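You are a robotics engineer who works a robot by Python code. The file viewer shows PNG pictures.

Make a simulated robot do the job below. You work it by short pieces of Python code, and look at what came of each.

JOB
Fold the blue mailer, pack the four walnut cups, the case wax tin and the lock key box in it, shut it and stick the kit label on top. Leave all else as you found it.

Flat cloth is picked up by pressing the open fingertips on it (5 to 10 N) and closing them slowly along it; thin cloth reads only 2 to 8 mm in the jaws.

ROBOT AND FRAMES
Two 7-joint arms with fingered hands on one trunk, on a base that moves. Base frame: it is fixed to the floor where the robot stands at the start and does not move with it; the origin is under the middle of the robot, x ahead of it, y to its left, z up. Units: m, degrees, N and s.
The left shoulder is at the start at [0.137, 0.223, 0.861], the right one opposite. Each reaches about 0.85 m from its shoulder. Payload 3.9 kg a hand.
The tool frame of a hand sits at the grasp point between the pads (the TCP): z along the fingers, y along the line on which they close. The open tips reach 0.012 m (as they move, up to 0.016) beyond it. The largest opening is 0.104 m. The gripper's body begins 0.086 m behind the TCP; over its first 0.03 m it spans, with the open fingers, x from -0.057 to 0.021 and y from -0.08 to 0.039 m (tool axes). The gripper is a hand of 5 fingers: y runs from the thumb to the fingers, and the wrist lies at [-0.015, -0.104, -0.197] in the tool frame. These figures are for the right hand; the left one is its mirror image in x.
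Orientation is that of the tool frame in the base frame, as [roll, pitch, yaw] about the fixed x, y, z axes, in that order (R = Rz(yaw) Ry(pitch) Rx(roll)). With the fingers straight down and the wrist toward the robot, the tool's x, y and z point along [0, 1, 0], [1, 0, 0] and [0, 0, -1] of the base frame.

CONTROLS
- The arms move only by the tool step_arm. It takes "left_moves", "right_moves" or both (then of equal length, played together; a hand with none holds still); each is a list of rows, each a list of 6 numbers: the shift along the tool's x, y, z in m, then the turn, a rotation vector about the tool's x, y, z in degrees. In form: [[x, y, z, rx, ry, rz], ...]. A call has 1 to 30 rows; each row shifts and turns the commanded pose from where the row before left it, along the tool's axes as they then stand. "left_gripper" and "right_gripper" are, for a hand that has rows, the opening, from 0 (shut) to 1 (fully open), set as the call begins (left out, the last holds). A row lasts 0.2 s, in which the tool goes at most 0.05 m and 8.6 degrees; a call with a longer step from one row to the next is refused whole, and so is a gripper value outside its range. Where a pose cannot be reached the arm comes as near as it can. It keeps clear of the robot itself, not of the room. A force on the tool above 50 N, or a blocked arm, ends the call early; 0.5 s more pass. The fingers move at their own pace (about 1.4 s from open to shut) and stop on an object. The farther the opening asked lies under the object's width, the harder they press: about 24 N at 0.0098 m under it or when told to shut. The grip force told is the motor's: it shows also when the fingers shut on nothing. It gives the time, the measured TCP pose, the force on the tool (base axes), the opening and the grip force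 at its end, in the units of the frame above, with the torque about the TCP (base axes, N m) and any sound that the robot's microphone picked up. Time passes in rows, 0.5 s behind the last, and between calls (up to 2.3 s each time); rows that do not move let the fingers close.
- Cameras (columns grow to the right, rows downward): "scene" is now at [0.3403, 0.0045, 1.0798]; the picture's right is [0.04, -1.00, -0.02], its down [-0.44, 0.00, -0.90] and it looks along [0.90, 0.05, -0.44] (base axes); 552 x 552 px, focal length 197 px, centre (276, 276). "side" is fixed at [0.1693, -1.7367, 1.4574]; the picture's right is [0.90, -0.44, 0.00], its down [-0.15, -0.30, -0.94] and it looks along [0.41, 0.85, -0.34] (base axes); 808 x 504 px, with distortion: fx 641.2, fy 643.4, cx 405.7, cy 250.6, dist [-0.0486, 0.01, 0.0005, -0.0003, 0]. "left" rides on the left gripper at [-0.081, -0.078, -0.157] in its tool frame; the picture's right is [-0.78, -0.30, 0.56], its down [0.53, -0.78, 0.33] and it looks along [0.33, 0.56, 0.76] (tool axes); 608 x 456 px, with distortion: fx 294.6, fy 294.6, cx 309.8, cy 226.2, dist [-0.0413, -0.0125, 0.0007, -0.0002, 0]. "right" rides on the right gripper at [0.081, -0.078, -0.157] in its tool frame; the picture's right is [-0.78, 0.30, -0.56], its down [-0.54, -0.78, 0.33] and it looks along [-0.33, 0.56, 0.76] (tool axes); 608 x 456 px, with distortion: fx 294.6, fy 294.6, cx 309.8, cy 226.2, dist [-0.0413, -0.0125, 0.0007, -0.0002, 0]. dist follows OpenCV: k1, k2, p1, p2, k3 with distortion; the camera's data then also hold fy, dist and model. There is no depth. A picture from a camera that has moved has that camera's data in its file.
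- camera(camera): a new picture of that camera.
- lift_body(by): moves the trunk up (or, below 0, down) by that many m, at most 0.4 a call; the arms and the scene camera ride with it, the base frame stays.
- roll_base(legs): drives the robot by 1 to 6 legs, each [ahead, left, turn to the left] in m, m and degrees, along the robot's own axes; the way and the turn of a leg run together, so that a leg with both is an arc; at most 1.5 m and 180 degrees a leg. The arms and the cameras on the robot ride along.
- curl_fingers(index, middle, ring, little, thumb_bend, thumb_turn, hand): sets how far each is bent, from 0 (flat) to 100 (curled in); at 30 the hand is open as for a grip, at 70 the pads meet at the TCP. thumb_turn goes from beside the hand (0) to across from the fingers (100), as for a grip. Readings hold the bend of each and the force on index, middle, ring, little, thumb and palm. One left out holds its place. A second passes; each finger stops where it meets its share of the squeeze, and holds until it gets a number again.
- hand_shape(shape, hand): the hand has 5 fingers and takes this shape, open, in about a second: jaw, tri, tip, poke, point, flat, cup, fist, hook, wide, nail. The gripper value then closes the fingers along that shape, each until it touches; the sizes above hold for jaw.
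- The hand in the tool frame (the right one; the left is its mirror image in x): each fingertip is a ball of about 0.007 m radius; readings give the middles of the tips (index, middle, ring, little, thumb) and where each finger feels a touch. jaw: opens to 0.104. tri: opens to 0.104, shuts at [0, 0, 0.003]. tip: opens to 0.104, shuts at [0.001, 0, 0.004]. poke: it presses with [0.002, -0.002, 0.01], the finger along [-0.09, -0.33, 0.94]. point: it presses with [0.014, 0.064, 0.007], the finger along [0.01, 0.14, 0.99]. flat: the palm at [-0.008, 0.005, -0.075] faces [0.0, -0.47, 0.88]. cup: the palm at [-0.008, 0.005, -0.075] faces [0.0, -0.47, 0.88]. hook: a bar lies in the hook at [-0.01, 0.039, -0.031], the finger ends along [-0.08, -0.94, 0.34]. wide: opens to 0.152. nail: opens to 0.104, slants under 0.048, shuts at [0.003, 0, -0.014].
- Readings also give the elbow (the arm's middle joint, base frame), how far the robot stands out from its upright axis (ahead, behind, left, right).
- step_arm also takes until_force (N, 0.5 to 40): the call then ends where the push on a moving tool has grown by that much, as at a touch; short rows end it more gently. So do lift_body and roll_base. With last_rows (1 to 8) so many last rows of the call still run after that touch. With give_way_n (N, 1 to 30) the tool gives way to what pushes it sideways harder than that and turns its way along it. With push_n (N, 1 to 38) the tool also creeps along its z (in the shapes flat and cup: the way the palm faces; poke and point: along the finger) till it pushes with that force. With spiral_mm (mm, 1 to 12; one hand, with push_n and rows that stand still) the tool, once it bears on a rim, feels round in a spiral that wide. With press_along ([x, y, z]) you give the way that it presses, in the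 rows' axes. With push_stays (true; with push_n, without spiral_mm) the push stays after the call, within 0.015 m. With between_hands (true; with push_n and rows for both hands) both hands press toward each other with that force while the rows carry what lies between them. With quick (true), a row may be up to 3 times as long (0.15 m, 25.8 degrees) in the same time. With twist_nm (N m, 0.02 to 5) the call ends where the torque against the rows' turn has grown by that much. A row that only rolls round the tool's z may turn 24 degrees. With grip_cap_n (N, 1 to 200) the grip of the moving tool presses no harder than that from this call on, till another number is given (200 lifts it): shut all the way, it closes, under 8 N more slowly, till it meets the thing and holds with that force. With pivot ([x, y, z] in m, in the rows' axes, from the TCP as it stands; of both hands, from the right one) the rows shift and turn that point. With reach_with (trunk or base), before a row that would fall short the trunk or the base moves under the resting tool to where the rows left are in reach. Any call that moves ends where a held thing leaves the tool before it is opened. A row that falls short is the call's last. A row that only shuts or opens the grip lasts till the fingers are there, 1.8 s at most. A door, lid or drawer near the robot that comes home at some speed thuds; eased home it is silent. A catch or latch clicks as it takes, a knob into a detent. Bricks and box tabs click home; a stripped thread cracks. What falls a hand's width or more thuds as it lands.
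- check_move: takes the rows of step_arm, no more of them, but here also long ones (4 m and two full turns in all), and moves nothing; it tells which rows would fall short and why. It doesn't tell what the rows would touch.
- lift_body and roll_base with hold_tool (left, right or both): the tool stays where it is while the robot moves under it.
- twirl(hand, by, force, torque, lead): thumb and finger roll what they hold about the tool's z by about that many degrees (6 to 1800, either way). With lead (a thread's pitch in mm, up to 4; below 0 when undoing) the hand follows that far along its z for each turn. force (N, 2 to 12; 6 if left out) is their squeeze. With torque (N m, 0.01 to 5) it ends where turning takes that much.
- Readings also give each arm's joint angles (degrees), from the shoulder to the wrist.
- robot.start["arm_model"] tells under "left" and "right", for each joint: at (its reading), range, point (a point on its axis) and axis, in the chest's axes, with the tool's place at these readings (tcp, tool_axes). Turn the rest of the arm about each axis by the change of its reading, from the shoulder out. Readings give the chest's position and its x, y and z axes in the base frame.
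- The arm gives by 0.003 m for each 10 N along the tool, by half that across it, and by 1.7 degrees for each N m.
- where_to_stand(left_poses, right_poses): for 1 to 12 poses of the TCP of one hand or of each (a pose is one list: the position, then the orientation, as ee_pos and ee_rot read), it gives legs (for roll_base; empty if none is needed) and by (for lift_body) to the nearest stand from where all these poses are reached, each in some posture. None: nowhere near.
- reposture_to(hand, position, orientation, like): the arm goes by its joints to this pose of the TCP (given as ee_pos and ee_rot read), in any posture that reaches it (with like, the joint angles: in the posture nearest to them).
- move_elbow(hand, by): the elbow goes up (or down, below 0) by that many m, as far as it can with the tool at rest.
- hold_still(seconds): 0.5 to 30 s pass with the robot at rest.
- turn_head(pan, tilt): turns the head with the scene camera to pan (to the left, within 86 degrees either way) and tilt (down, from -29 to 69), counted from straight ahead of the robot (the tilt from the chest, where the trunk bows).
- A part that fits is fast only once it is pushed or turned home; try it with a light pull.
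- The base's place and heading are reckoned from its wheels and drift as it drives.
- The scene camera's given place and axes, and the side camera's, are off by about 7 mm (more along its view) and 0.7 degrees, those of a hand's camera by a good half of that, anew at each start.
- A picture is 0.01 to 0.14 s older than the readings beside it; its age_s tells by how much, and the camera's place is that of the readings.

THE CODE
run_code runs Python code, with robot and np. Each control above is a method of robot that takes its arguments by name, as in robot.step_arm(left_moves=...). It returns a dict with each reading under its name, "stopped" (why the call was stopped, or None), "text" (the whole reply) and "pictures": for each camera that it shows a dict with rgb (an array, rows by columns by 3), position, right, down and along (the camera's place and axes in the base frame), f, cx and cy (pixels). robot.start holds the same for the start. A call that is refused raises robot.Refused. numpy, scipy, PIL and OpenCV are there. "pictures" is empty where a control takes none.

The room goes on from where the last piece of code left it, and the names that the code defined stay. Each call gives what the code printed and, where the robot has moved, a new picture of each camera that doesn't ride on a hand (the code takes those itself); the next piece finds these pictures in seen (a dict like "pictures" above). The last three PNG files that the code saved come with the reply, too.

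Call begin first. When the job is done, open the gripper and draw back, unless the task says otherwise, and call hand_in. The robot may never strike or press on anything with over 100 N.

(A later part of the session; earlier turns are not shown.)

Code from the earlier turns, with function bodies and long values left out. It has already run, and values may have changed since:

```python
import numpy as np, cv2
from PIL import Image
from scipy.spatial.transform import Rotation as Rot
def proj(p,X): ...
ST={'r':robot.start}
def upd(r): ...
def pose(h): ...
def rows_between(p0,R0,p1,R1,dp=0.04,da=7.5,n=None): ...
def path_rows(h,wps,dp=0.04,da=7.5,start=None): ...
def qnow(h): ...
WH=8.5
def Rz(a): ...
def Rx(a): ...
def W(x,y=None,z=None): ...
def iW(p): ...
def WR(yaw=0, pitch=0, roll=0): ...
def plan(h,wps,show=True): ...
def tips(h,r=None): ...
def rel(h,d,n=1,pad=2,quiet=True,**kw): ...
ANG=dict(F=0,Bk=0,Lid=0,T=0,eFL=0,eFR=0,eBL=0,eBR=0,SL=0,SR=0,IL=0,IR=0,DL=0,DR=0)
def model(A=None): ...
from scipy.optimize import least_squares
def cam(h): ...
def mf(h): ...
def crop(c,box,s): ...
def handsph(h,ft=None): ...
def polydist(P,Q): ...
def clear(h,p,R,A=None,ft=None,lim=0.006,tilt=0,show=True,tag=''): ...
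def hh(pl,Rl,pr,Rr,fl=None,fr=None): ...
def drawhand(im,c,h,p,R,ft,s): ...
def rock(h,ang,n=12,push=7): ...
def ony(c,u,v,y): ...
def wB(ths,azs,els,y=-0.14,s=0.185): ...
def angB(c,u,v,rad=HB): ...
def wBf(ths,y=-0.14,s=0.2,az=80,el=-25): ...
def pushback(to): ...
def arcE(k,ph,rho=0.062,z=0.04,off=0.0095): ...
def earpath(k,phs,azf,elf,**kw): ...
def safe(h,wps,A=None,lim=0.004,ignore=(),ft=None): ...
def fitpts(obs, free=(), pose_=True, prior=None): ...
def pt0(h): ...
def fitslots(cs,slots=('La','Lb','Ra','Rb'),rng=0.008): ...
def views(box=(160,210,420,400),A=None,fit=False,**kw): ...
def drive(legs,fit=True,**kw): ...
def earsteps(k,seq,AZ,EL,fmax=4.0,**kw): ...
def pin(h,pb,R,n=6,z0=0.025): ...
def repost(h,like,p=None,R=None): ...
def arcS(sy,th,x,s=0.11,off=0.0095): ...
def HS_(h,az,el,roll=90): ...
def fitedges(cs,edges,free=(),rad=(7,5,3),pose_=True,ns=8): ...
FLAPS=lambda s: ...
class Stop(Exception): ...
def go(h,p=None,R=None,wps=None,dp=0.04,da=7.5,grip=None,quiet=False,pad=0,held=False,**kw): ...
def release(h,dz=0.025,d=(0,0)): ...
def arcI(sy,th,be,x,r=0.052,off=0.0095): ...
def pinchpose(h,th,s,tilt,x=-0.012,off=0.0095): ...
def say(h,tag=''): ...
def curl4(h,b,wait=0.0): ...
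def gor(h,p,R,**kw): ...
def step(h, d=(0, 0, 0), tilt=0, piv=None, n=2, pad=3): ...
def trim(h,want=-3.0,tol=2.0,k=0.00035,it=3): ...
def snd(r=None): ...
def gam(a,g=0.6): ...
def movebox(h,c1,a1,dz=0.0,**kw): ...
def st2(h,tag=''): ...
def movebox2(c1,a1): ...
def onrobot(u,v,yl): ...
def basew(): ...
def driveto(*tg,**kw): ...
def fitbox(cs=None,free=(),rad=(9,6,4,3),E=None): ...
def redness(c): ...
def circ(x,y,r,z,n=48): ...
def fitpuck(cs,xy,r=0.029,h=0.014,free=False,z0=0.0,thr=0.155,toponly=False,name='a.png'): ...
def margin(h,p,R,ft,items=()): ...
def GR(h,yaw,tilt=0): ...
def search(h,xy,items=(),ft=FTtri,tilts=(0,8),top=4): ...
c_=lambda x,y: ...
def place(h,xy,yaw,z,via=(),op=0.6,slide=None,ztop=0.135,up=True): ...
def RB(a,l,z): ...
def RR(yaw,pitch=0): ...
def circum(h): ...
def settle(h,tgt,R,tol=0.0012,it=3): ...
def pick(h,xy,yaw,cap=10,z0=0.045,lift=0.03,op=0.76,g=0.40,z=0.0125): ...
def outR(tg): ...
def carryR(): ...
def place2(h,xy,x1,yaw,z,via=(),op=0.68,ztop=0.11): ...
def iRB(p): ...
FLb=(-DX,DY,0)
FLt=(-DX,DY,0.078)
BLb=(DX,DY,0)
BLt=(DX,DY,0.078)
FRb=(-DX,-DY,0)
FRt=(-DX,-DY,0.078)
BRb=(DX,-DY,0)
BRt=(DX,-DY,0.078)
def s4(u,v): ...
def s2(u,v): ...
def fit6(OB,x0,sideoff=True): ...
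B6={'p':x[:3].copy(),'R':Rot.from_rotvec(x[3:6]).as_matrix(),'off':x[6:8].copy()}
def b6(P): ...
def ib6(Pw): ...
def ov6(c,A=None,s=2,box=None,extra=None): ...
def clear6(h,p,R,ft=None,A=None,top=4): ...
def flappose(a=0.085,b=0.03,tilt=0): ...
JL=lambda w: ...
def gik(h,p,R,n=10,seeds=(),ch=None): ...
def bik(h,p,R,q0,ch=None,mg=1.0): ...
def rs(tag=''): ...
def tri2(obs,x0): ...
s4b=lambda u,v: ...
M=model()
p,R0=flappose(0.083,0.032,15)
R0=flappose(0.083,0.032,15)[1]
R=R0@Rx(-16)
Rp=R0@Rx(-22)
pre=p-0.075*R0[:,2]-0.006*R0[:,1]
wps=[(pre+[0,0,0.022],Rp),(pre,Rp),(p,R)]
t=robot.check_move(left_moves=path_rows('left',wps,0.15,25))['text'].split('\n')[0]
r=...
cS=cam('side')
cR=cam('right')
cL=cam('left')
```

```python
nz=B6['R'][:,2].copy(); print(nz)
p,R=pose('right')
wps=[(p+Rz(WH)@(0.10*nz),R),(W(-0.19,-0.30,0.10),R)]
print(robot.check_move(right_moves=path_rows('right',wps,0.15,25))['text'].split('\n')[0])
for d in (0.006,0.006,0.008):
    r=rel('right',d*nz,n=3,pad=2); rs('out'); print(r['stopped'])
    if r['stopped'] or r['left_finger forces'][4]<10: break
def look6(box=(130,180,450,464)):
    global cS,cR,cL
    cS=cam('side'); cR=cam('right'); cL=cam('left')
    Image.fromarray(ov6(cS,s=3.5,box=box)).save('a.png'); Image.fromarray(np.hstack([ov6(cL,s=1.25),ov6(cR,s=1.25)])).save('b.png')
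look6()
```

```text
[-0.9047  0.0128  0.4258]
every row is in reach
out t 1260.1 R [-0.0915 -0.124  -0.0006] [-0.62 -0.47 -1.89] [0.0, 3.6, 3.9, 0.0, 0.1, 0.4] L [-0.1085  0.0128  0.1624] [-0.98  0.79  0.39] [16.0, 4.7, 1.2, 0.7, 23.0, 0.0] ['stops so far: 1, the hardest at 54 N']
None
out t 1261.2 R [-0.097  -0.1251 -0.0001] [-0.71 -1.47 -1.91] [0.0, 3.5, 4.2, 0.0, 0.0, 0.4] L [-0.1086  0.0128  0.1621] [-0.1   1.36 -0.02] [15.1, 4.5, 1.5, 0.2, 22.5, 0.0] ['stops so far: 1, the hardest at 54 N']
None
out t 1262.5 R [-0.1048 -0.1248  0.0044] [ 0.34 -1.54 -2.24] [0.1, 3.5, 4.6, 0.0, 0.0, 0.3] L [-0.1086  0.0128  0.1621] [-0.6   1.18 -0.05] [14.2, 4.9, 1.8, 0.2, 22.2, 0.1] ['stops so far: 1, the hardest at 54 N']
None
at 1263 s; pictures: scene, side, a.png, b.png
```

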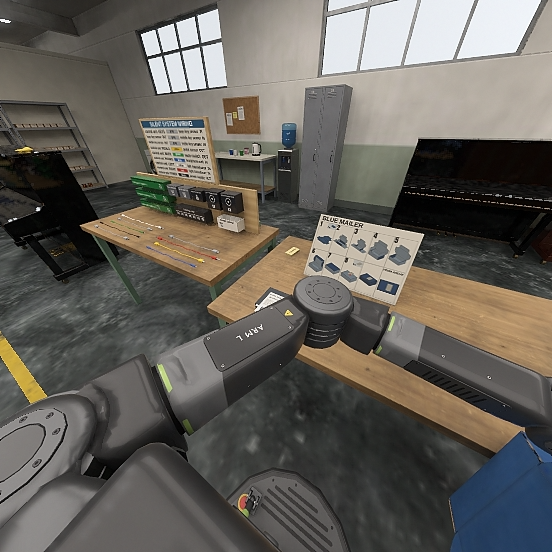

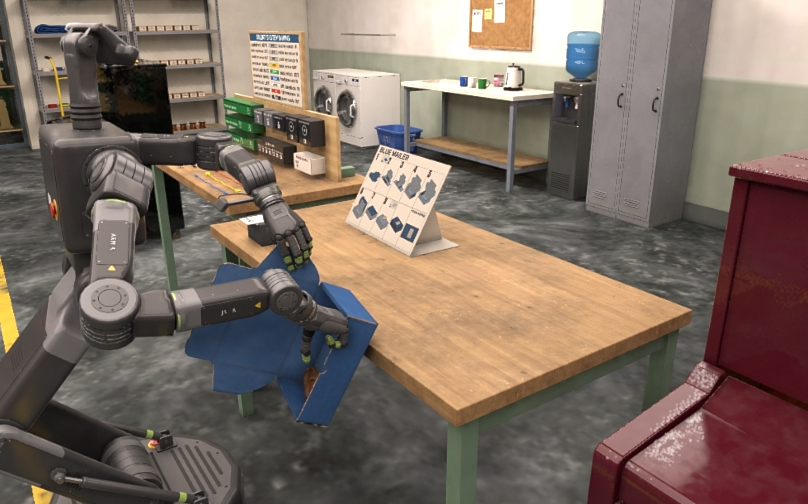

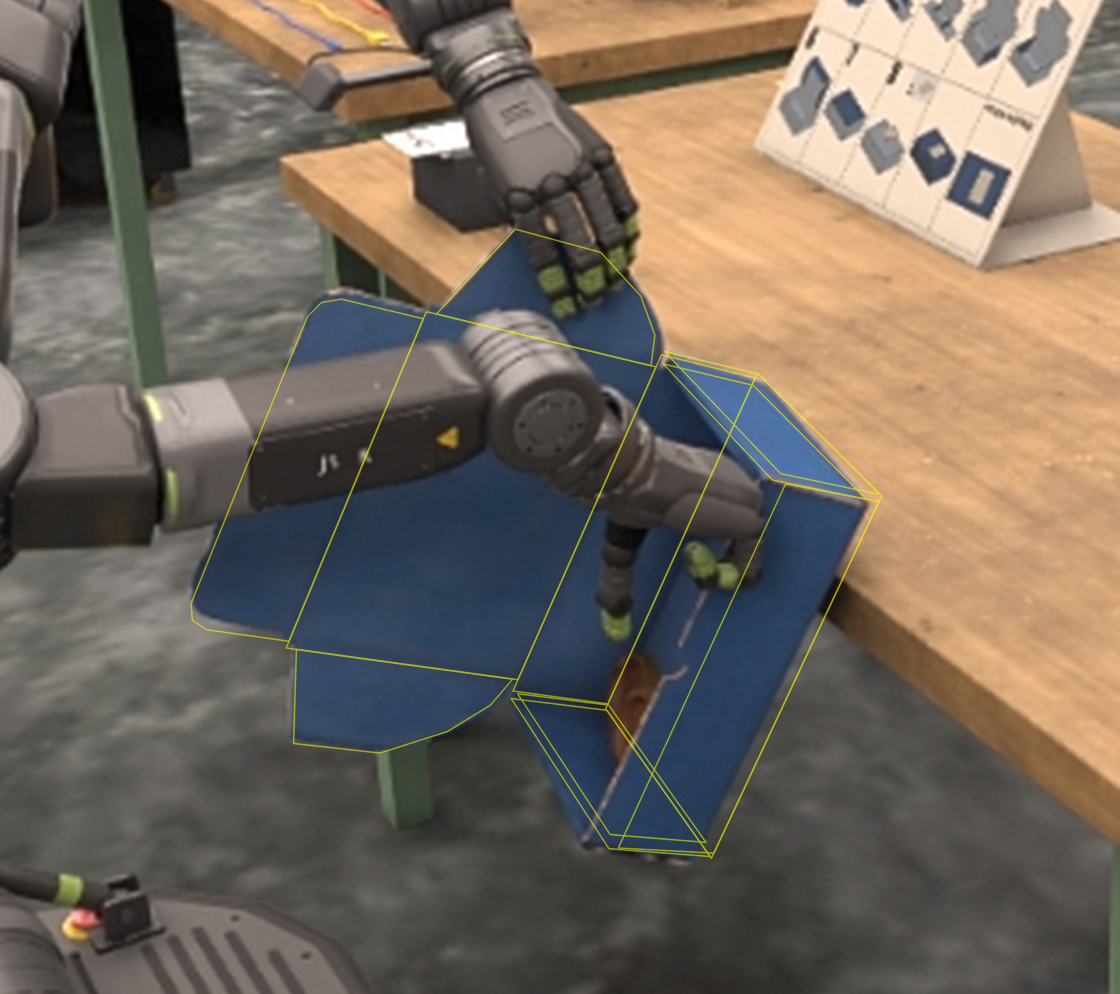

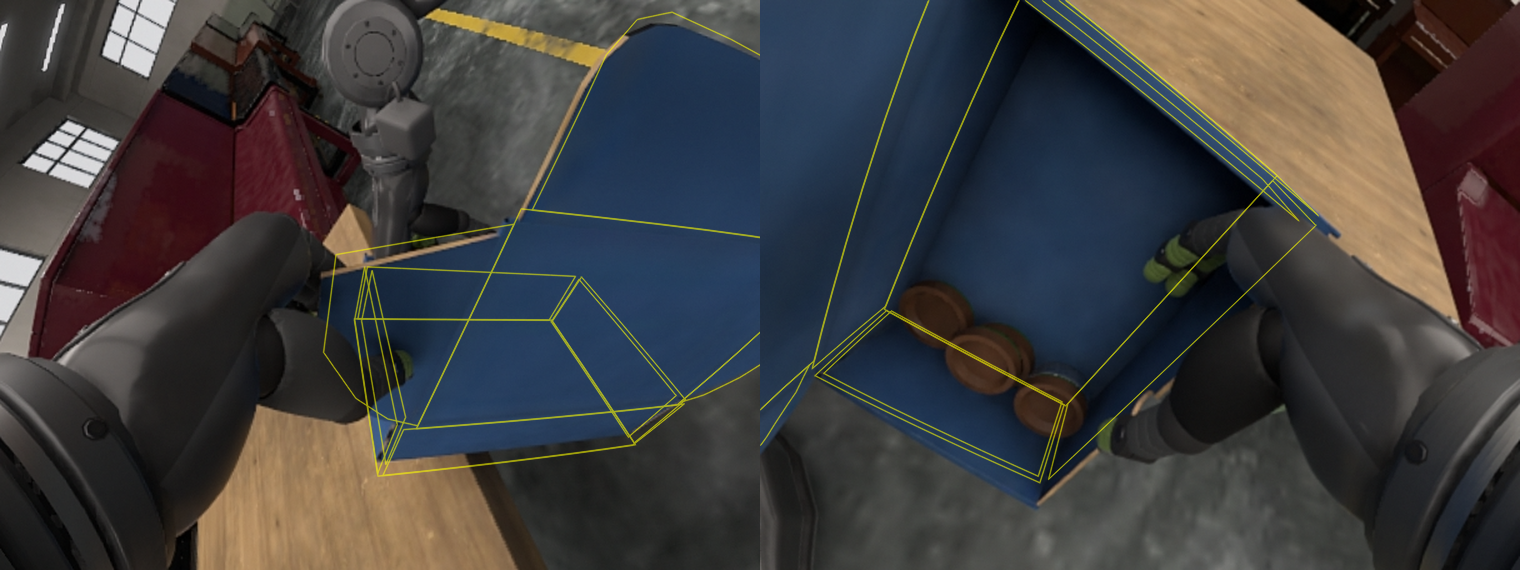

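```python
def row_w(h,d=(0,0,0),rv=(0,0,0),piv=None,n=3,p0=None):
    # shift d and turn rv (deg, work axes) about work point piv, as tool rows
    p,R=p0 or pose(h); Q=Rot.from_rotvec(np.radians(Rz(WH)@np.array(rv,float))).as_matrix(); c=p if piv is None else W(piv)
    return rows_between(p,R,c+Q@(p-c)+Rz(WH)@np.array(d,float),Q@R,n=n)
Z6=[[0.0]*6]
for i in range(3):
    p,R=pose('right'); hook=iW(p+R@np.array([-0.0131,0.0355,-0.0816]))
    r=upd(robot.step_arm(left_moves=row_w('left',(0.005,0.001,0.011))+Z6*3,right_moves=row_w('right',(0,0.005,0),-3.5*nz,hook)+Z6*3)); rs('up')
    if r['stopped'] or r['left_finger forces'][4]<10: print(r['stopped']); break
print(ST['r'].get('right_touch'),qnow('left'))
look6()
```

```text
up t 1263.8 R [-0.1034 -0.1143  0.0066] [-0.19 -1.44 -2.1 ] [0.1, 2.4, 3.4, 0.0, 0.0, 0.2] L [-0.1042  0.0152  0.1724] [-0.25  1.49 -0.57] [15.4, 3.9, 1.6, 0.3, 22.1, 0.0] ['stops so far: 1, the hardest at 54 N']
up t 1265.5 R [-0.1033 -0.1052  0.0082] [-0.33 -1.62 -1.08] [0.1, 1.3, 3.4, 0.0, 0.1, 0.1] L [-0.0995  0.015   0.1822] [-0.09  1.82 -0.58] [16.0, 3.5, 1.6, 0.2, 22.9, 0.0] ['stops so far: 1, the hardest at 54 N']
up t 1266.8 R [-0.1019 -0.0946  0.0116] [-0.13 -1.59 -1.03] [0.0, 0.3, 2.4, 0.0, 0.1, 0.0] L [-0.0946  0.0157  0.1941] [-0.29  1.77 -0.84] [15.9, 3.4, 1.8, 0.2, 23.0, 0.0] ['stops so far: 1, the hardest at 54 N']
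[None, [-0.0185, 0.0326, -0.0784], [-0.0229, 0.0167, -0.0355], None, None] [ 91.  -18.2 -88.8  74.   78.6 -45.3  -7.7]
at 1267 s; pictures: scene, side, a.png, b.png
```

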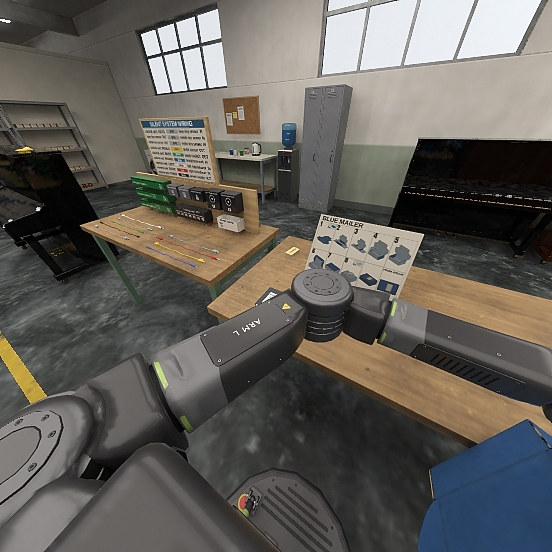

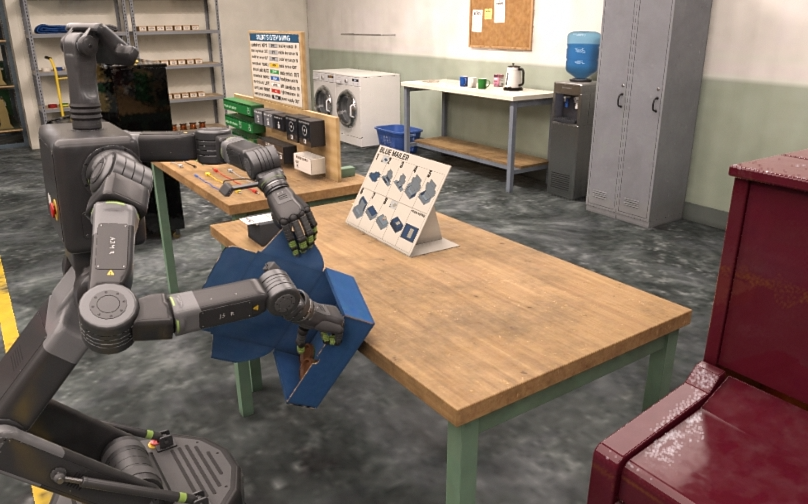

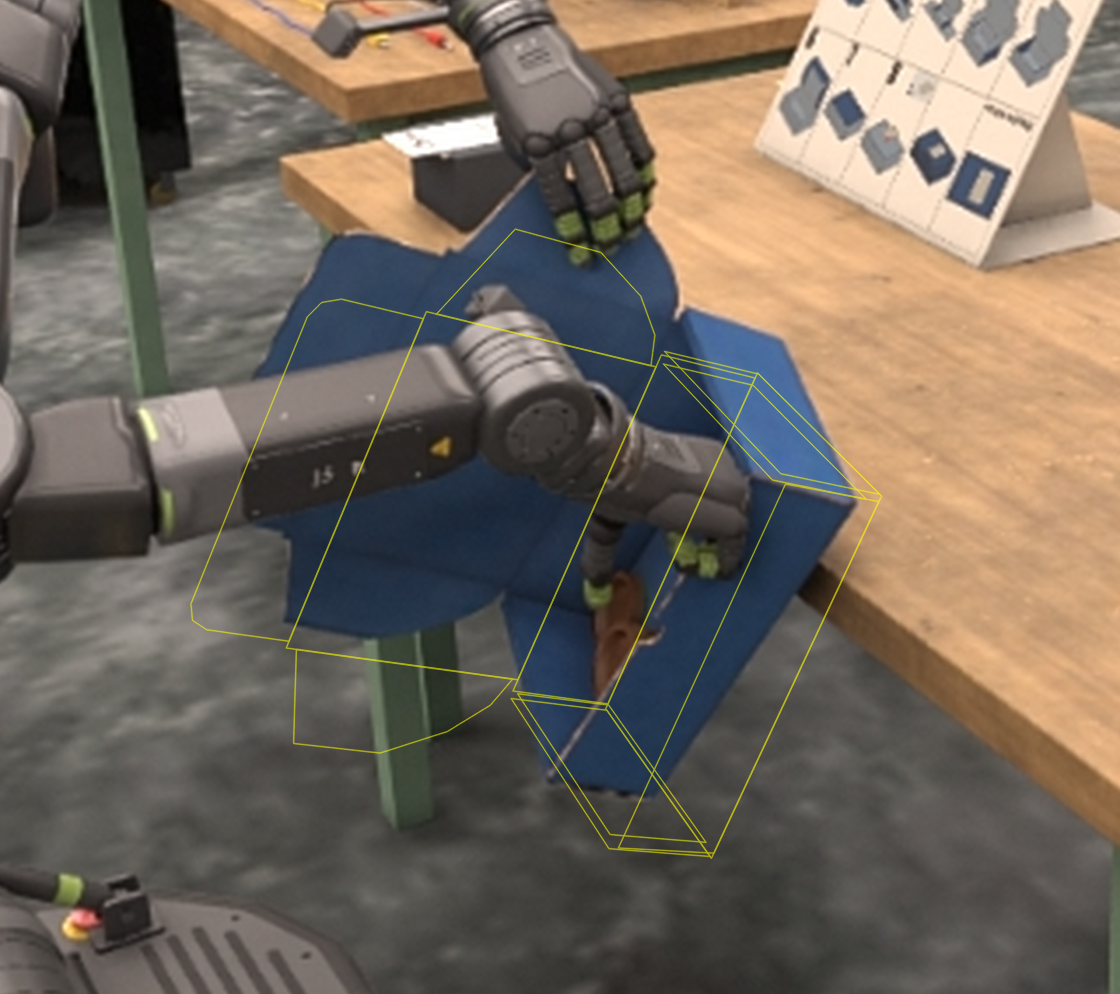

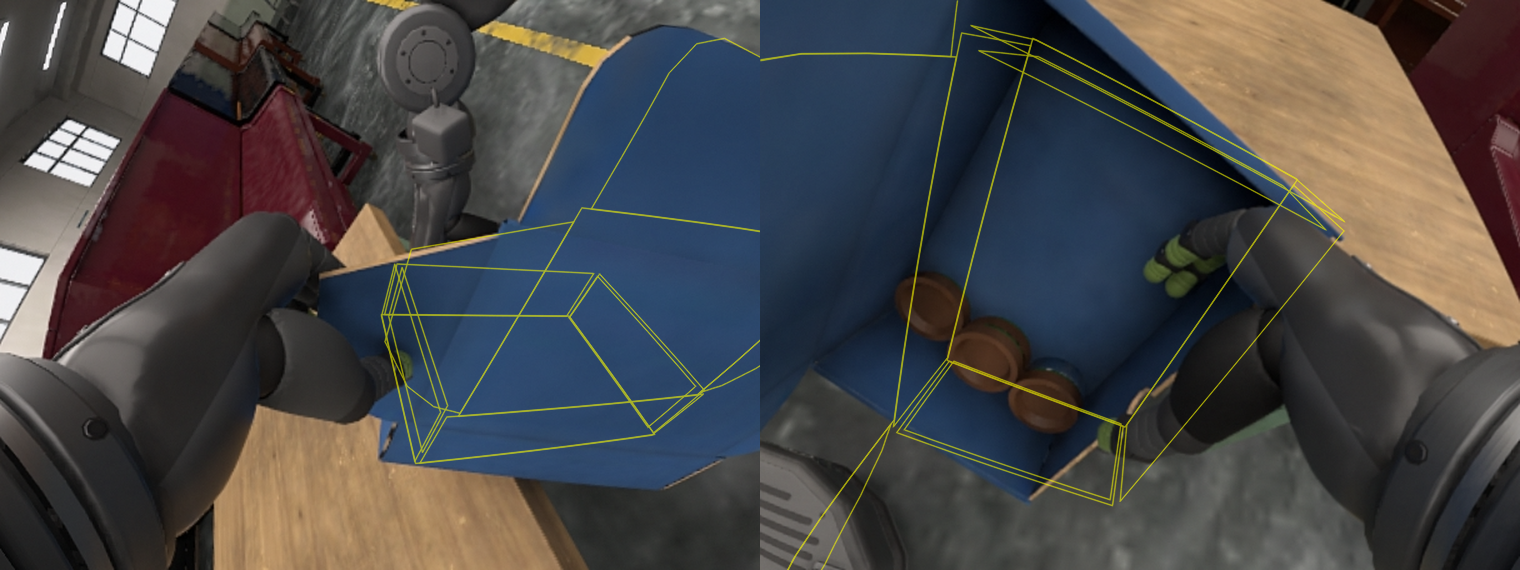

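```python
ny=B6['R'][:,1].copy()
for i in range(3):
    r=upd(robot.step_arm(right_moves=row_w('right',0.009*nz+0.005*ny+np.array([0,-0.004,0]))+Z6*3)); rs('out')
    if r['stopped'] or r['left_finger forces'][4]<10: print(r['stopped']); break
print(ST['r'].get('right_touch'),qnow('left'))
look6()
```

```text
out t 1269.1 R [-0.1143 -0.0978  0.0122] [ 0.26 -0.31 -0.15] [0.0, 0.4, 1.3, 0.1, 0.1, 0.1] L [-0.0946  0.0156  0.194 ] [-0.47  0.35 -1.89] [14.0, 3.6, 2.9, 0.2, 21.1, 0.1] ['stops so far: 1, the hardest at 54 N']
out t 1270.5 R [-0.1229 -0.0996  0.0111] [0.79 0.32 0.47] [0.0, 0.5, 0.1, 0.0, 0.0, 0.1] L [-0.0947  0.0154  0.194 ] [-0.66 -1.12 -2.68] [13.6, 4.5, 3.3, 0.1, 20.8, 0.1] ['stops so far: 1, the hardest at 54 N']
out t 1272.0 R [-0.1339 -0.1045  0.0089] [0.77 1.   0.49] [0.0, 1.3, 0.0, 0.0, 0.1, 0.1] L [-0.0949  0.0152  0.194 ] [-0.94 -1.35 -2.67] [11.8, 5.5, 4.0, 0.0, 20.2, 0.1] ['stops so far: 1, the hardest at 54 N']
[None, [-0.0177, 0.0344, -0.0751], None, None, None] [ 90.8 -18.2 -88.7  74.   78.8 -45.1  -8.3]
at 1272 s; pictures: scene, side, a.png, b.png
```

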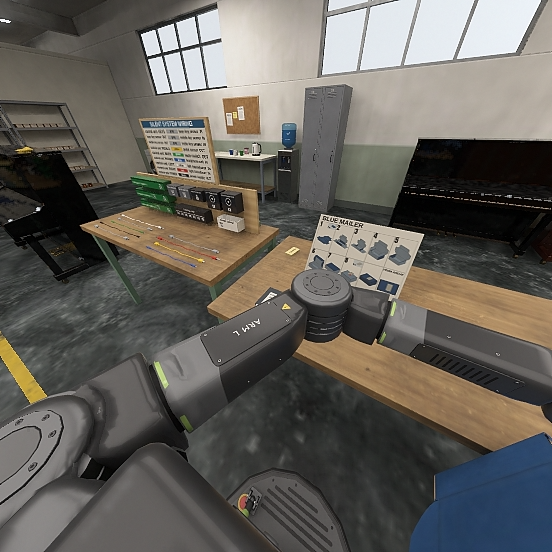

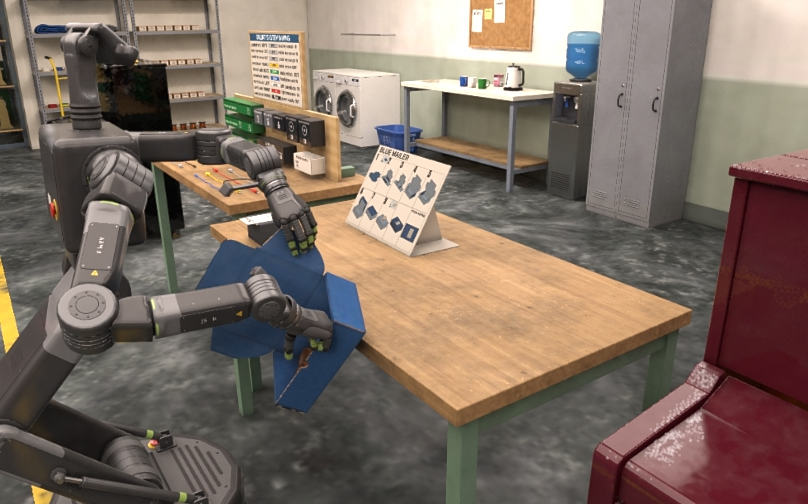

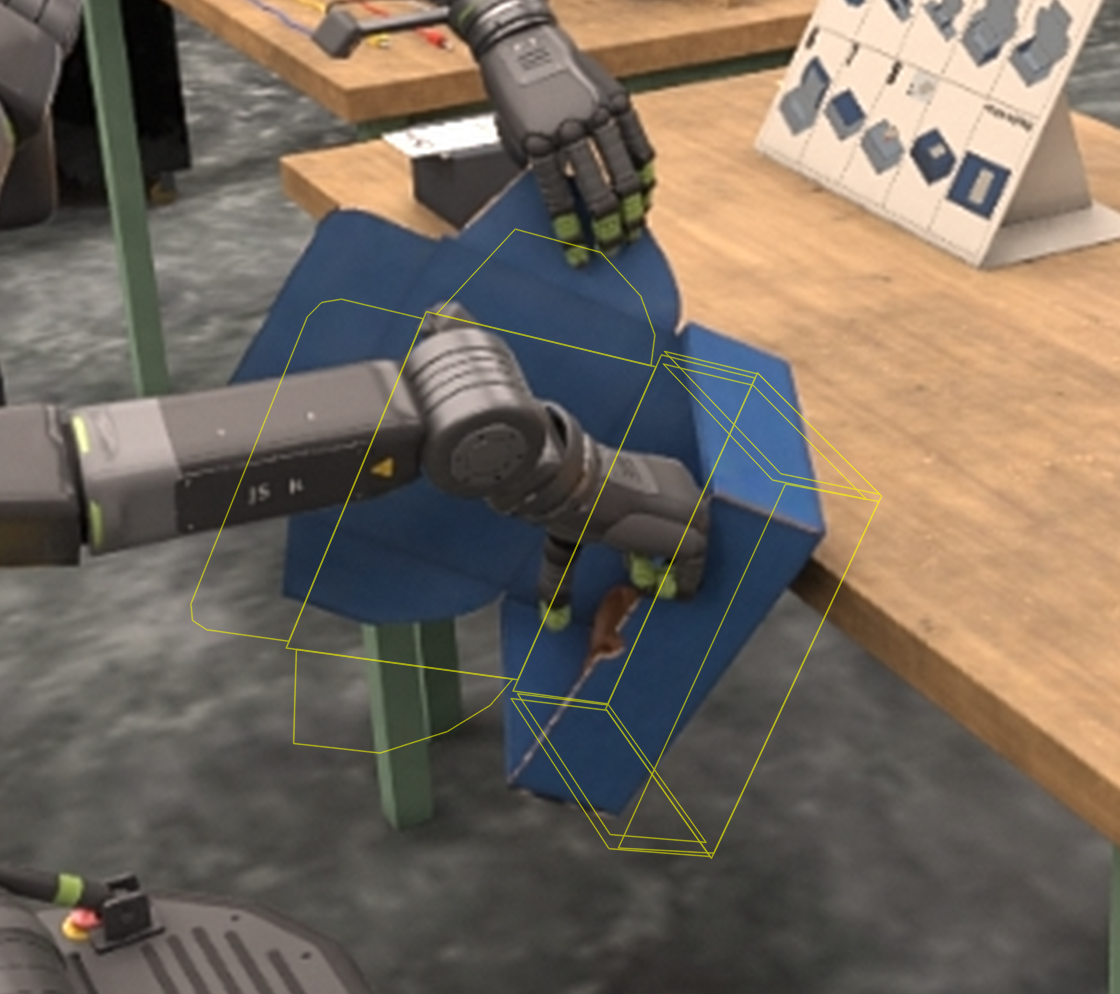

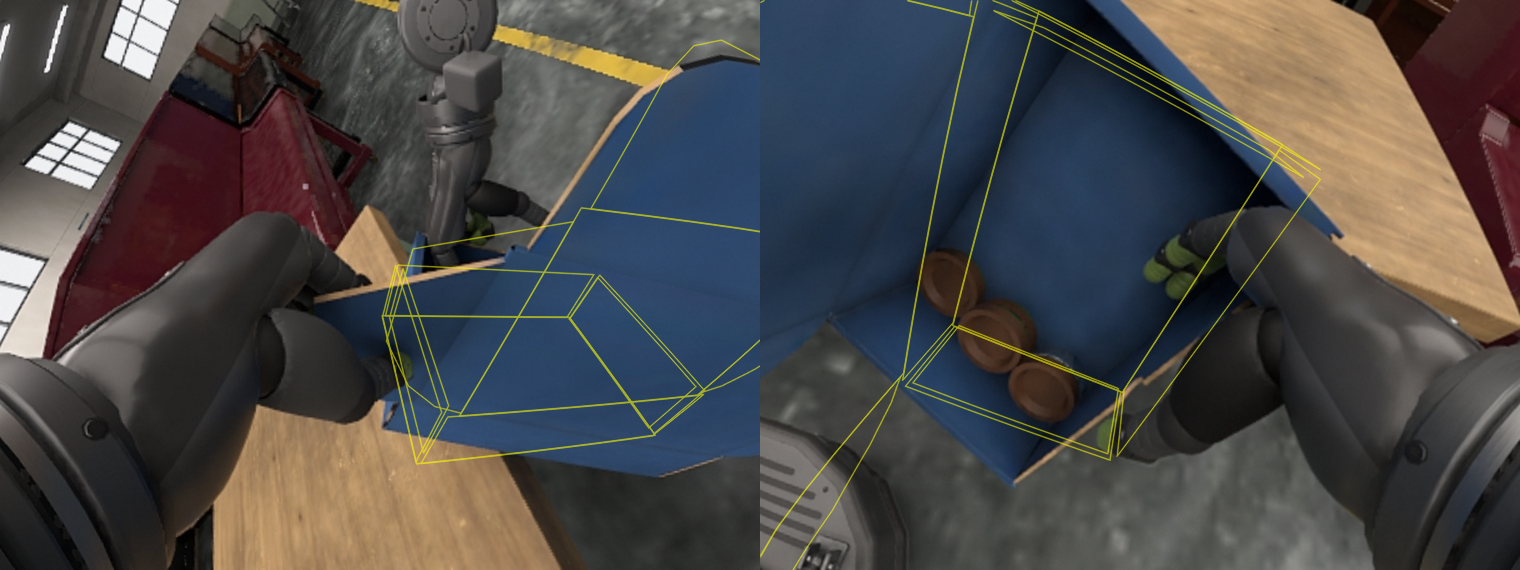

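```python
s35=lambda u,v:(130+u/3.5-0.5,180+v/3.5-0.5)
sl=lambda u,v:(u/1.25-0.5,v/1.25-0.5); sr=lambda u,v:((u-760)/1.25-0.5,v/1.25-0.5)
def refit6(OB):
    x=fit6(OB,np.r_[B6['p'],Rot.from_matrix(B6['R']).as_rotvec(),B6['off']]); B6.update(p=x[:3].copy(),R=Rot.from_rotvec(x[3:6]).as_matrix(),off=x[6:8].copy()); print(B6['p'].round(3),B6['off'].round(1)); print(B6['R'].round(3))
    for n,P in dict(FLb=FLb,FLt=FLt,BLb=BLb,BLt=BLt,FRb=FRb,FRt=FRt,BRb=BRb,BRt=BRt).items(): print(n,b6(P).round(3),end=' ')
    print()
refit6([(cS,s35(825,533),FRb),(cS,s35(710,495),FRt),(cS,s35(690,325),BRt),(cS,s35(790,360),BRb),(cS,s35(508,783),FLt),(cS,s35(618,815),FLb),(cS,s35(502,596),BLt),
 (cR,sr(1013,485),FLt),(cR,sr(828,318),BLt),(cR,sr(1340,236),FRt),(cL,sl(385,428),BRb),(cL,sl(660,477),BLb),(cL,sl(722,458),BLt)])
print('tips in box',ib6(tips('right')).round(3)); p,R=pose('right'); print('tool axes in box',(B6['R'].T@Rz(-WH)@R).round(2), ib6(iW(p)))
print(ib6(iW(p+R@np.array([-0.0177,0.0344,-0.0751]))),'pinch',ib6(iW(pose('left')[0])))
print(clear6('right',p,R,top=8))
Image.fromarray(ov6(cS,s=3.5,box=(130,180,450,464))).save('a.png'); Image.fromarray(np.hstack([ov6(cL,s=1.25),ov6(cR,s=1.25)])).save('b.png')
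```

```text
[ 0.7 -0.2  1.7 -1.1 -0.3 -2.1  0.2 -0.4 -0.3  1.4 -0.8  1.2 -0.5  1.  -0.2  0.5  0.4 -0.5 -0.3  0.5 -2.6  0.4 -2.5  0.7  2.3 -0.9 -0.1 -0.4]
[-0.054 -0.048 -0.038] [-0.3 -2. ]
[[ 0.385 -0.385 -0.839]
 [ 0.889  0.398  0.225]
 [ 0.247 -0.833  0.496]]
FLb [-0.14  -0.073 -0.171] FLt [-0.205 -0.055 -0.132] BLb [-0.072  0.084 -0.127] BLt [-0.137  0.101 -0.089] FRb [-0.036 -0.179  0.052] FRt [-0.102 -0.162  0.091] BRb [ 0.031 -0.023  0.096] BRt [-0.034 -0.005  0.134] 
tips in box [[-0.048 -0.048  0.039]
 [-0.065 -0.049  0.034]
 [-0.101 -0.078  0.101]
 [-0.114 -0.083  0.102]
 [-0.084 -0.006  0.116]]
tool axes in box [[ 0.95  0.29  0.09]
 [ 0.06 -0.46  0.89]
 [ 0.3  -0.84 -0.45]] [-0.0698 -0.0305  0.0771]
[-0.0834 -0.1139  0.0771] pinch [ 0.0974 -0.1521  0.1631]
[('F-ring', -10), ('F-palm', -9), ('IR-palm', -5), ('IR-middle', -3), ('IR-index', 1), ('SR-palm', 2), ('F-ringtip', 3), ('IR-ring', 3)]
at 1272 s; pictures: a.png, b.png
```

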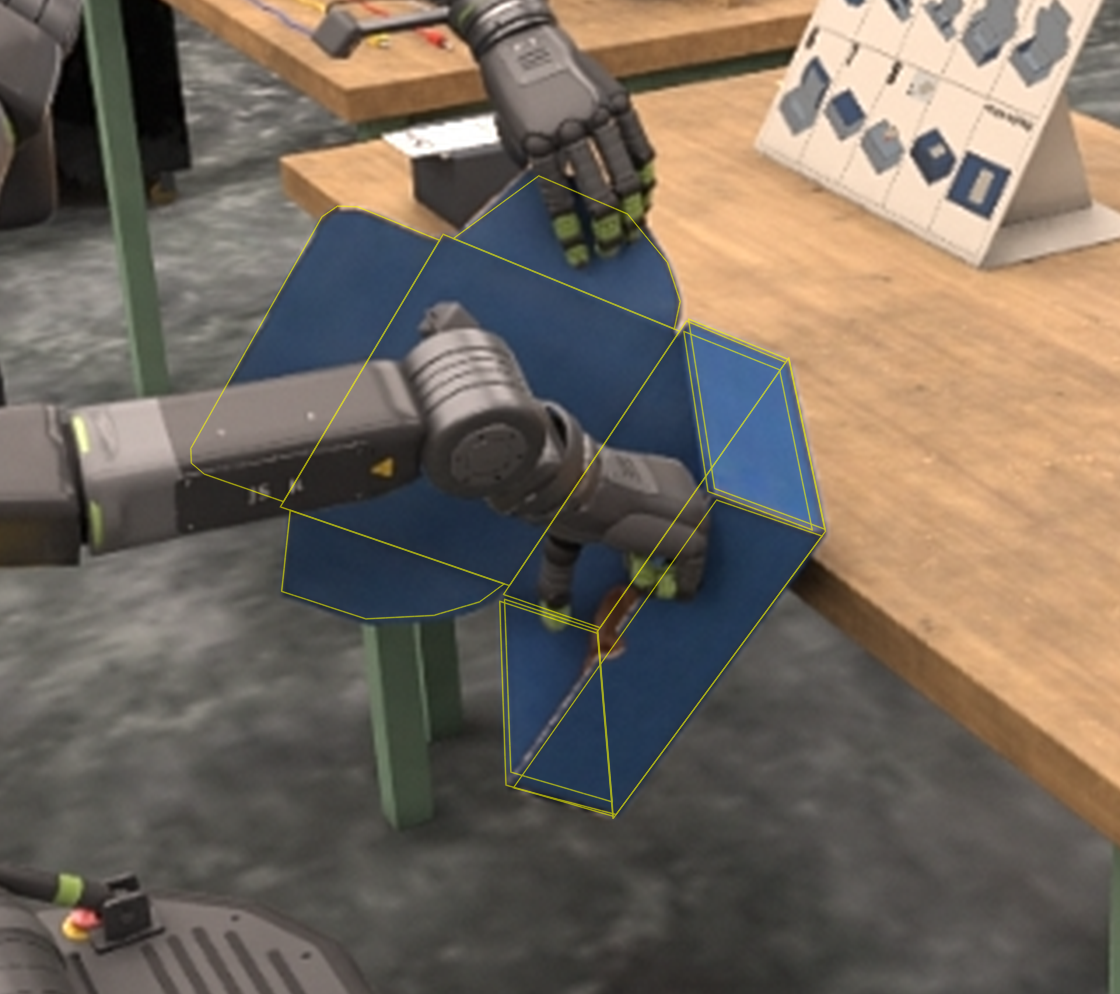

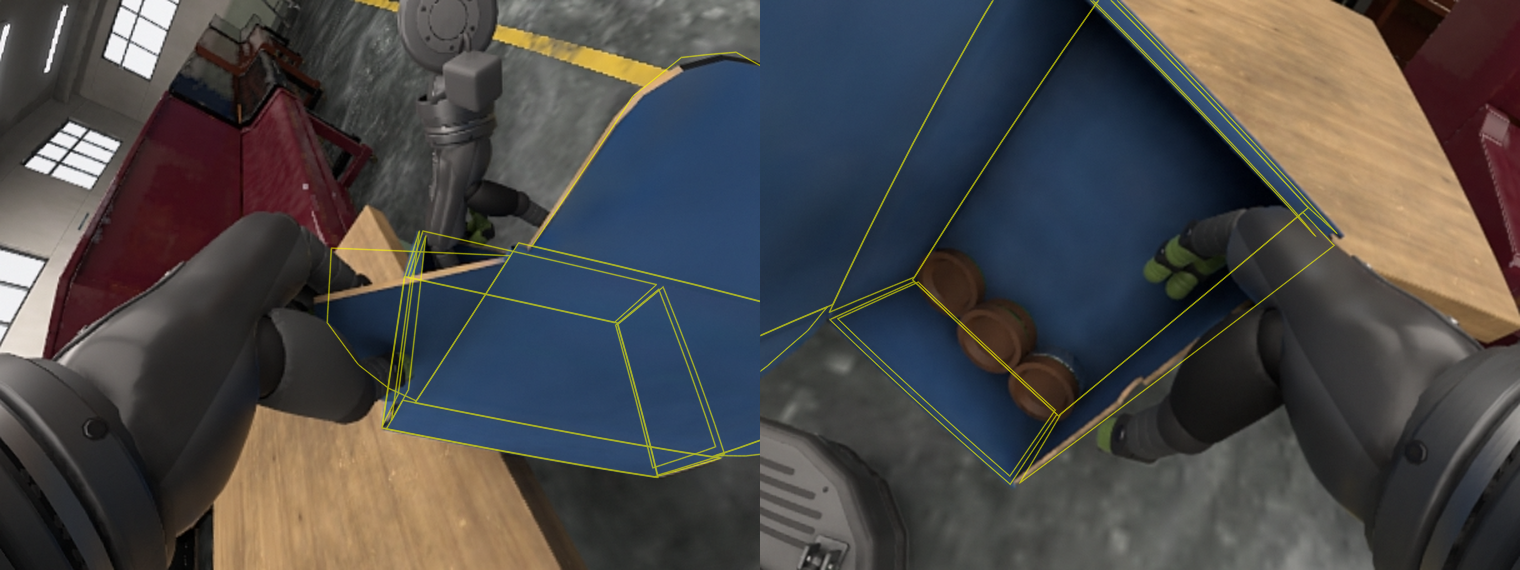

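```python
Rb=B6['R'].copy()
for d in ((0.005,0.002,0.008),(0.003,0.002,0.010),(0.002,0.001,0.012),(0.001,0,0.014)):
    r=upd(robot.step_arm(right_moves=row_w('right',Rb@np.array(d))+Z6*2)); rs('out')
    if r['stopped'] or r['left_finger forces'][4]<10 or max(r['right_finger forces'])>2: print(r['stopped']); break
print(ST['r'].get('right_touch'),qnow('right'))
look6()
```

```text
out t 1273.1 R [-0.1391 -0.0963  0.0145] [-0.11  0.1  -0.12] [0.0, 0.0, 0.0, 0.0, 0.0, 0.1] L [-0.0944  0.0155  0.1941] [-0.1   0.13 -2.53] [14.3, 4.4, 1.8, 0.0, 20.2, 0.0] ['stops so far: 1, the hardest at 54 N']
out t 1274.2 R [-0.1469 -0.0897  0.0159] [0.11 0.25 0.35] [0.1, 0.1, 0.1, 0.1, 0.0, 0.0] L [-0.0945  0.0155  0.1942] [-0.1  -0.16 -2.15] [14.2, 4.3, 2.0, 0.1, 20.5, 0.1] ['stops so far: 1, the hardest at 54 N']
out t 1275.3 R [-0.1581 -0.0861  0.0232] [-0.56  0.01 -0.45] [0.0, 0.0, 0.1, 0.0, 0.1, 0.0] L [-0.0946  0.0156  0.1942] [ 0.28  0.25 -2.25] [14.5, 4.0, 2.3, 0.0, 20.8, 0.0] ['stops so far: 1, the hardest at 54 N']
out t 1276.4 R [-0.1682 -0.0827  0.0303] [-0.36 -0.1   0.08] [0.0, 0.1, 0.0, 0.0, 0.1, 0.1] L [-0.0946  0.0156  0.1942] [-0.2  -0.15 -2.39] [14.7, 4.1, 2.3, 0.0, 20.7, 0.1] ['stops so far: 1, the hardest at 54 N']
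None [-45.7  41.9  42.6 120.1  75.2 -52.    1.1]
at 1276 s; pictures: scene, side, a.png, b.png
```

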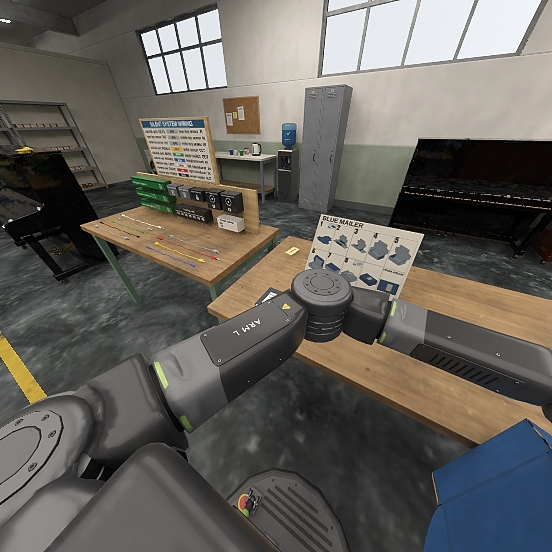

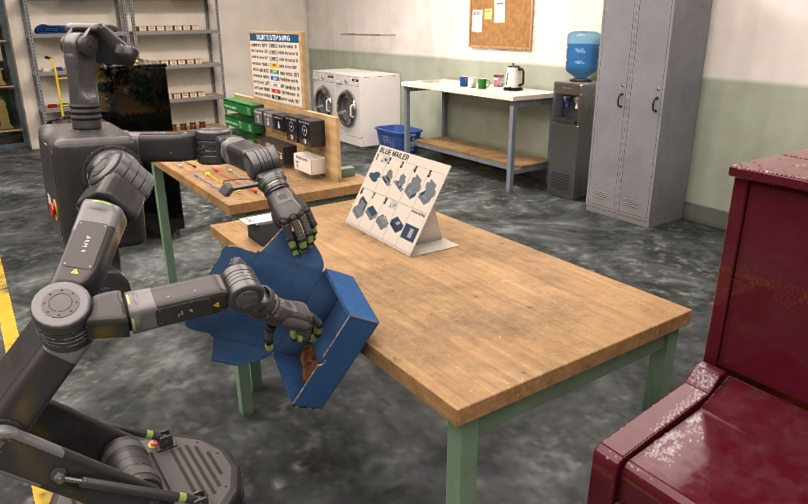

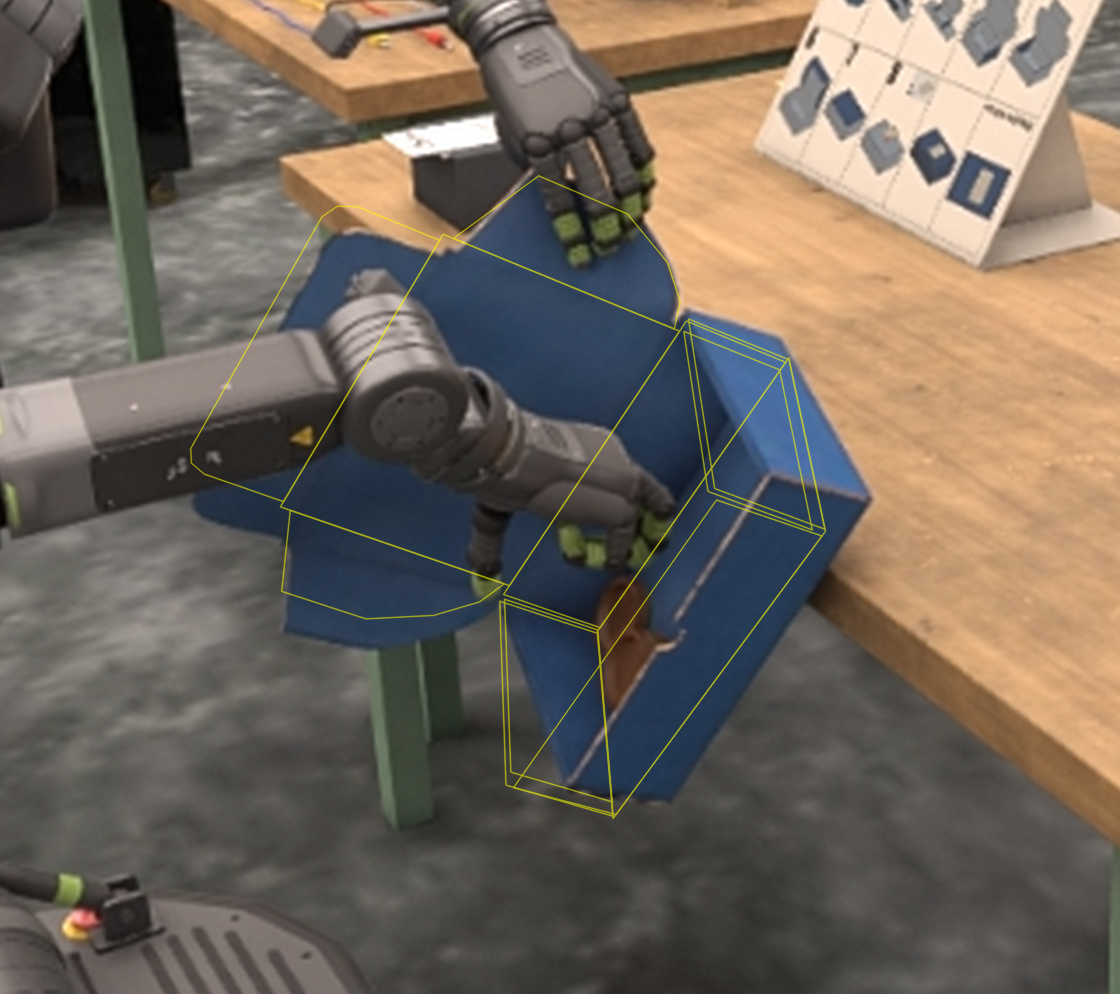

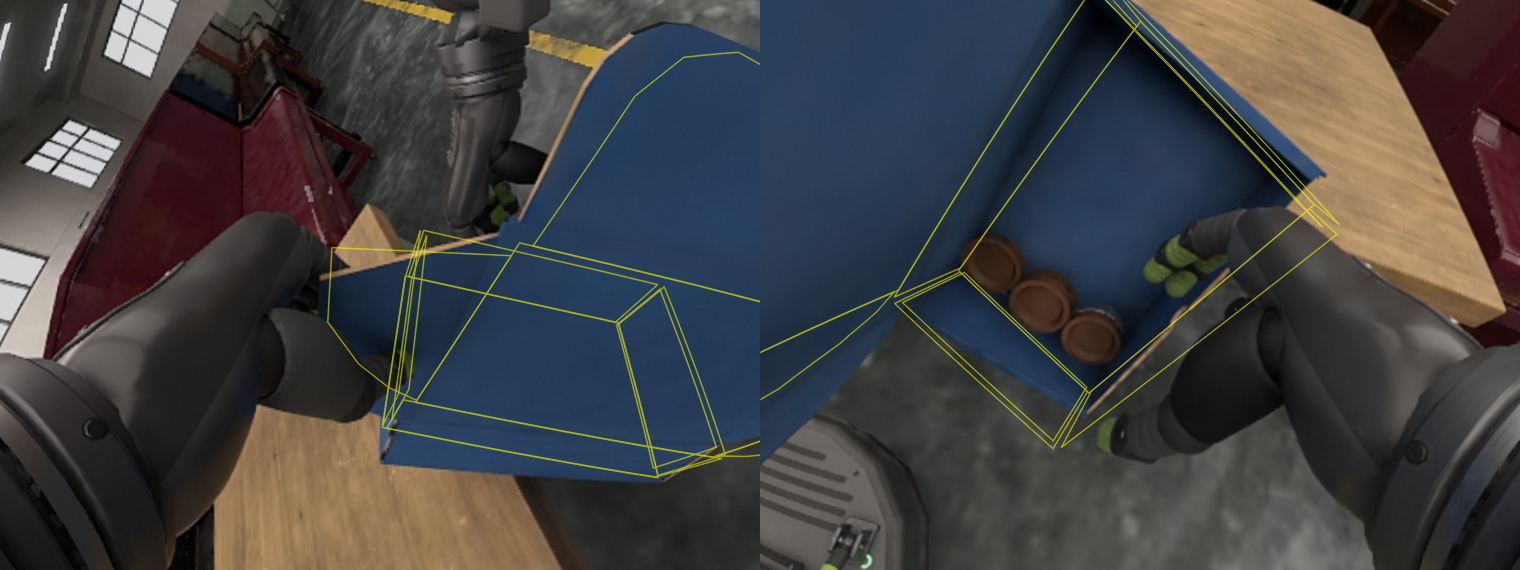

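```python
refit6([(cS,s35(871,497),FRb),(cS,s35(766,476),FRt),(cS,s35(690,310),BRt),(cS,s35(782,336),BRb),(cS,s35(568,785),FLt),(cS,s35(673,799),FLb),(cS,s35(503,608),BLt),
 (cR,sr(1089,413),FLt),(cR,sr(893,305),BLt),(cR,sr(1325,176),FRt),(cL,sl(381,462),BRb),(cL,sl(665,482),BLb),(cL,sl(725,447),BLt)])
print('tips in box',ib6(tips('right')).round(3),'pinch',ib6(iW(pose('left')[0])))
print('edge in box',ib6([[0,y,0] for y in (-0.15,-0.05,0.05)]).round(3))
p,R=pose('right'); p1=p+Rz(WH)@(B6['R']@[-0.005,0,0.03]); p2=W(-0.21,-0.22,0.09); p3=W(-0.15,-0.33,0.17); R3=WR(-15,5)
wps=[(p1,R),(p2,R),(p3,R3)]
ok=True; q=p
for w_ in wps[:2]:
    for s in np.linspace(0.2,1,5):
        c_=clear6('right',q+(w_[0]-q)*s,R,top=1); print(c_,end=' ')
        if c_[0][1]<5: ok=False
    q=w_[0]
print(); t=robot.check_move(right_moves=path_rows('right',wps,0.15,25))['text'].split('\n')[0]; print(t); plan('right',wps)
if ok and 'every' in t:
    go('right',wps=wps,dp=0.02,da=4,quiet=True); rs('parked')
look6()
```

```text
[ 1.5  0.4  2.6 -0.6 -1.3 -1.3 -0.3 -0.9  0.3  2.1 -0.7  1.8 -0.5 -0.1 -4.6  2.9  3.2  3.2  0.6  0.2 -1.3  1.7 -0.9  4.2  0.3  0.3  0.2 -0.2]
[-0.032 -0.033 -0.034] [ 0.9 -1.2]
[[ 0.171 -0.413 -0.895]
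 [ 0.946  0.322  0.032]
 [ 0.275 -0.852  0.446]]
FLb [-0.103 -0.073 -0.172] FLt [-0.172 -0.071 -0.137] BLb [-0.073  0.093 -0.124] BLt [-0.142  0.096 -0.089] FRb [ 0.008 -0.16   0.056] FRt [-0.062 -0.157  0.091] BRb [0.038 0.007 0.105] BRt [-0.032  0.009  0.14 ] 
tips in box [[-0.04  -0.033  0.107]
 [-0.057 -0.033  0.104]
 [-0.082 -0.059  0.179]
 [-0.095 -0.063  0.182]
 [-0.056  0.011  0.189]] pinch [ 0.0981 -0.1526  0.1588]
edge in box [[-0.096 -0.08  -0.018]
 [-0.001 -0.047 -0.015]
 [ 0.093 -0.015 -0.011]]
[('F-middletip', 39)] [('F-middletip', 42)] [('F-middletip', 47)] [('F-middletip', 51)] [('F-middletip', 56)] [('F-middletip', 56)] [('F-middletip', 64)] [('F-indextip', 74)] [('F-indextip', 89)] [('F-indextip', 106)] 
every row is in reach
 q [-50.  39.  48. 122.  79. -54.  -2.] err 0.000 elbow [-0.613 -0.092  0.217] wrist [-0.316 -0.154  0.218]
 q [-51.  47.  63. 100.  99. -66. -21.] err 0.000 elbow [-0.587 -0.128  0.244] wrist [-0.33  -0.287  0.266]
 q [-53.  62.  72.  92.  82. -61. -10.] err 0.000 elbow [-0.533 -0.174  0.295] wrist [-0.271 -0.313  0.357]
parked t 1280.5 R [-0.1516 -0.3297  0.1704] [-0.67 -0.41  0.  ] [0.0, 0.0, 0.0, 0.1, 0.0, 0.0] L [-0.0943  0.0154  0.1941] [-0.03 -0.2  -1.2 ] [15.3, 3.4, 2.0, 0.2, 20.6, 0.0] ['stops so far: 1, the hardest at 54 N']
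at 1281 s; pictures: scene, side, a.png, b.png
```

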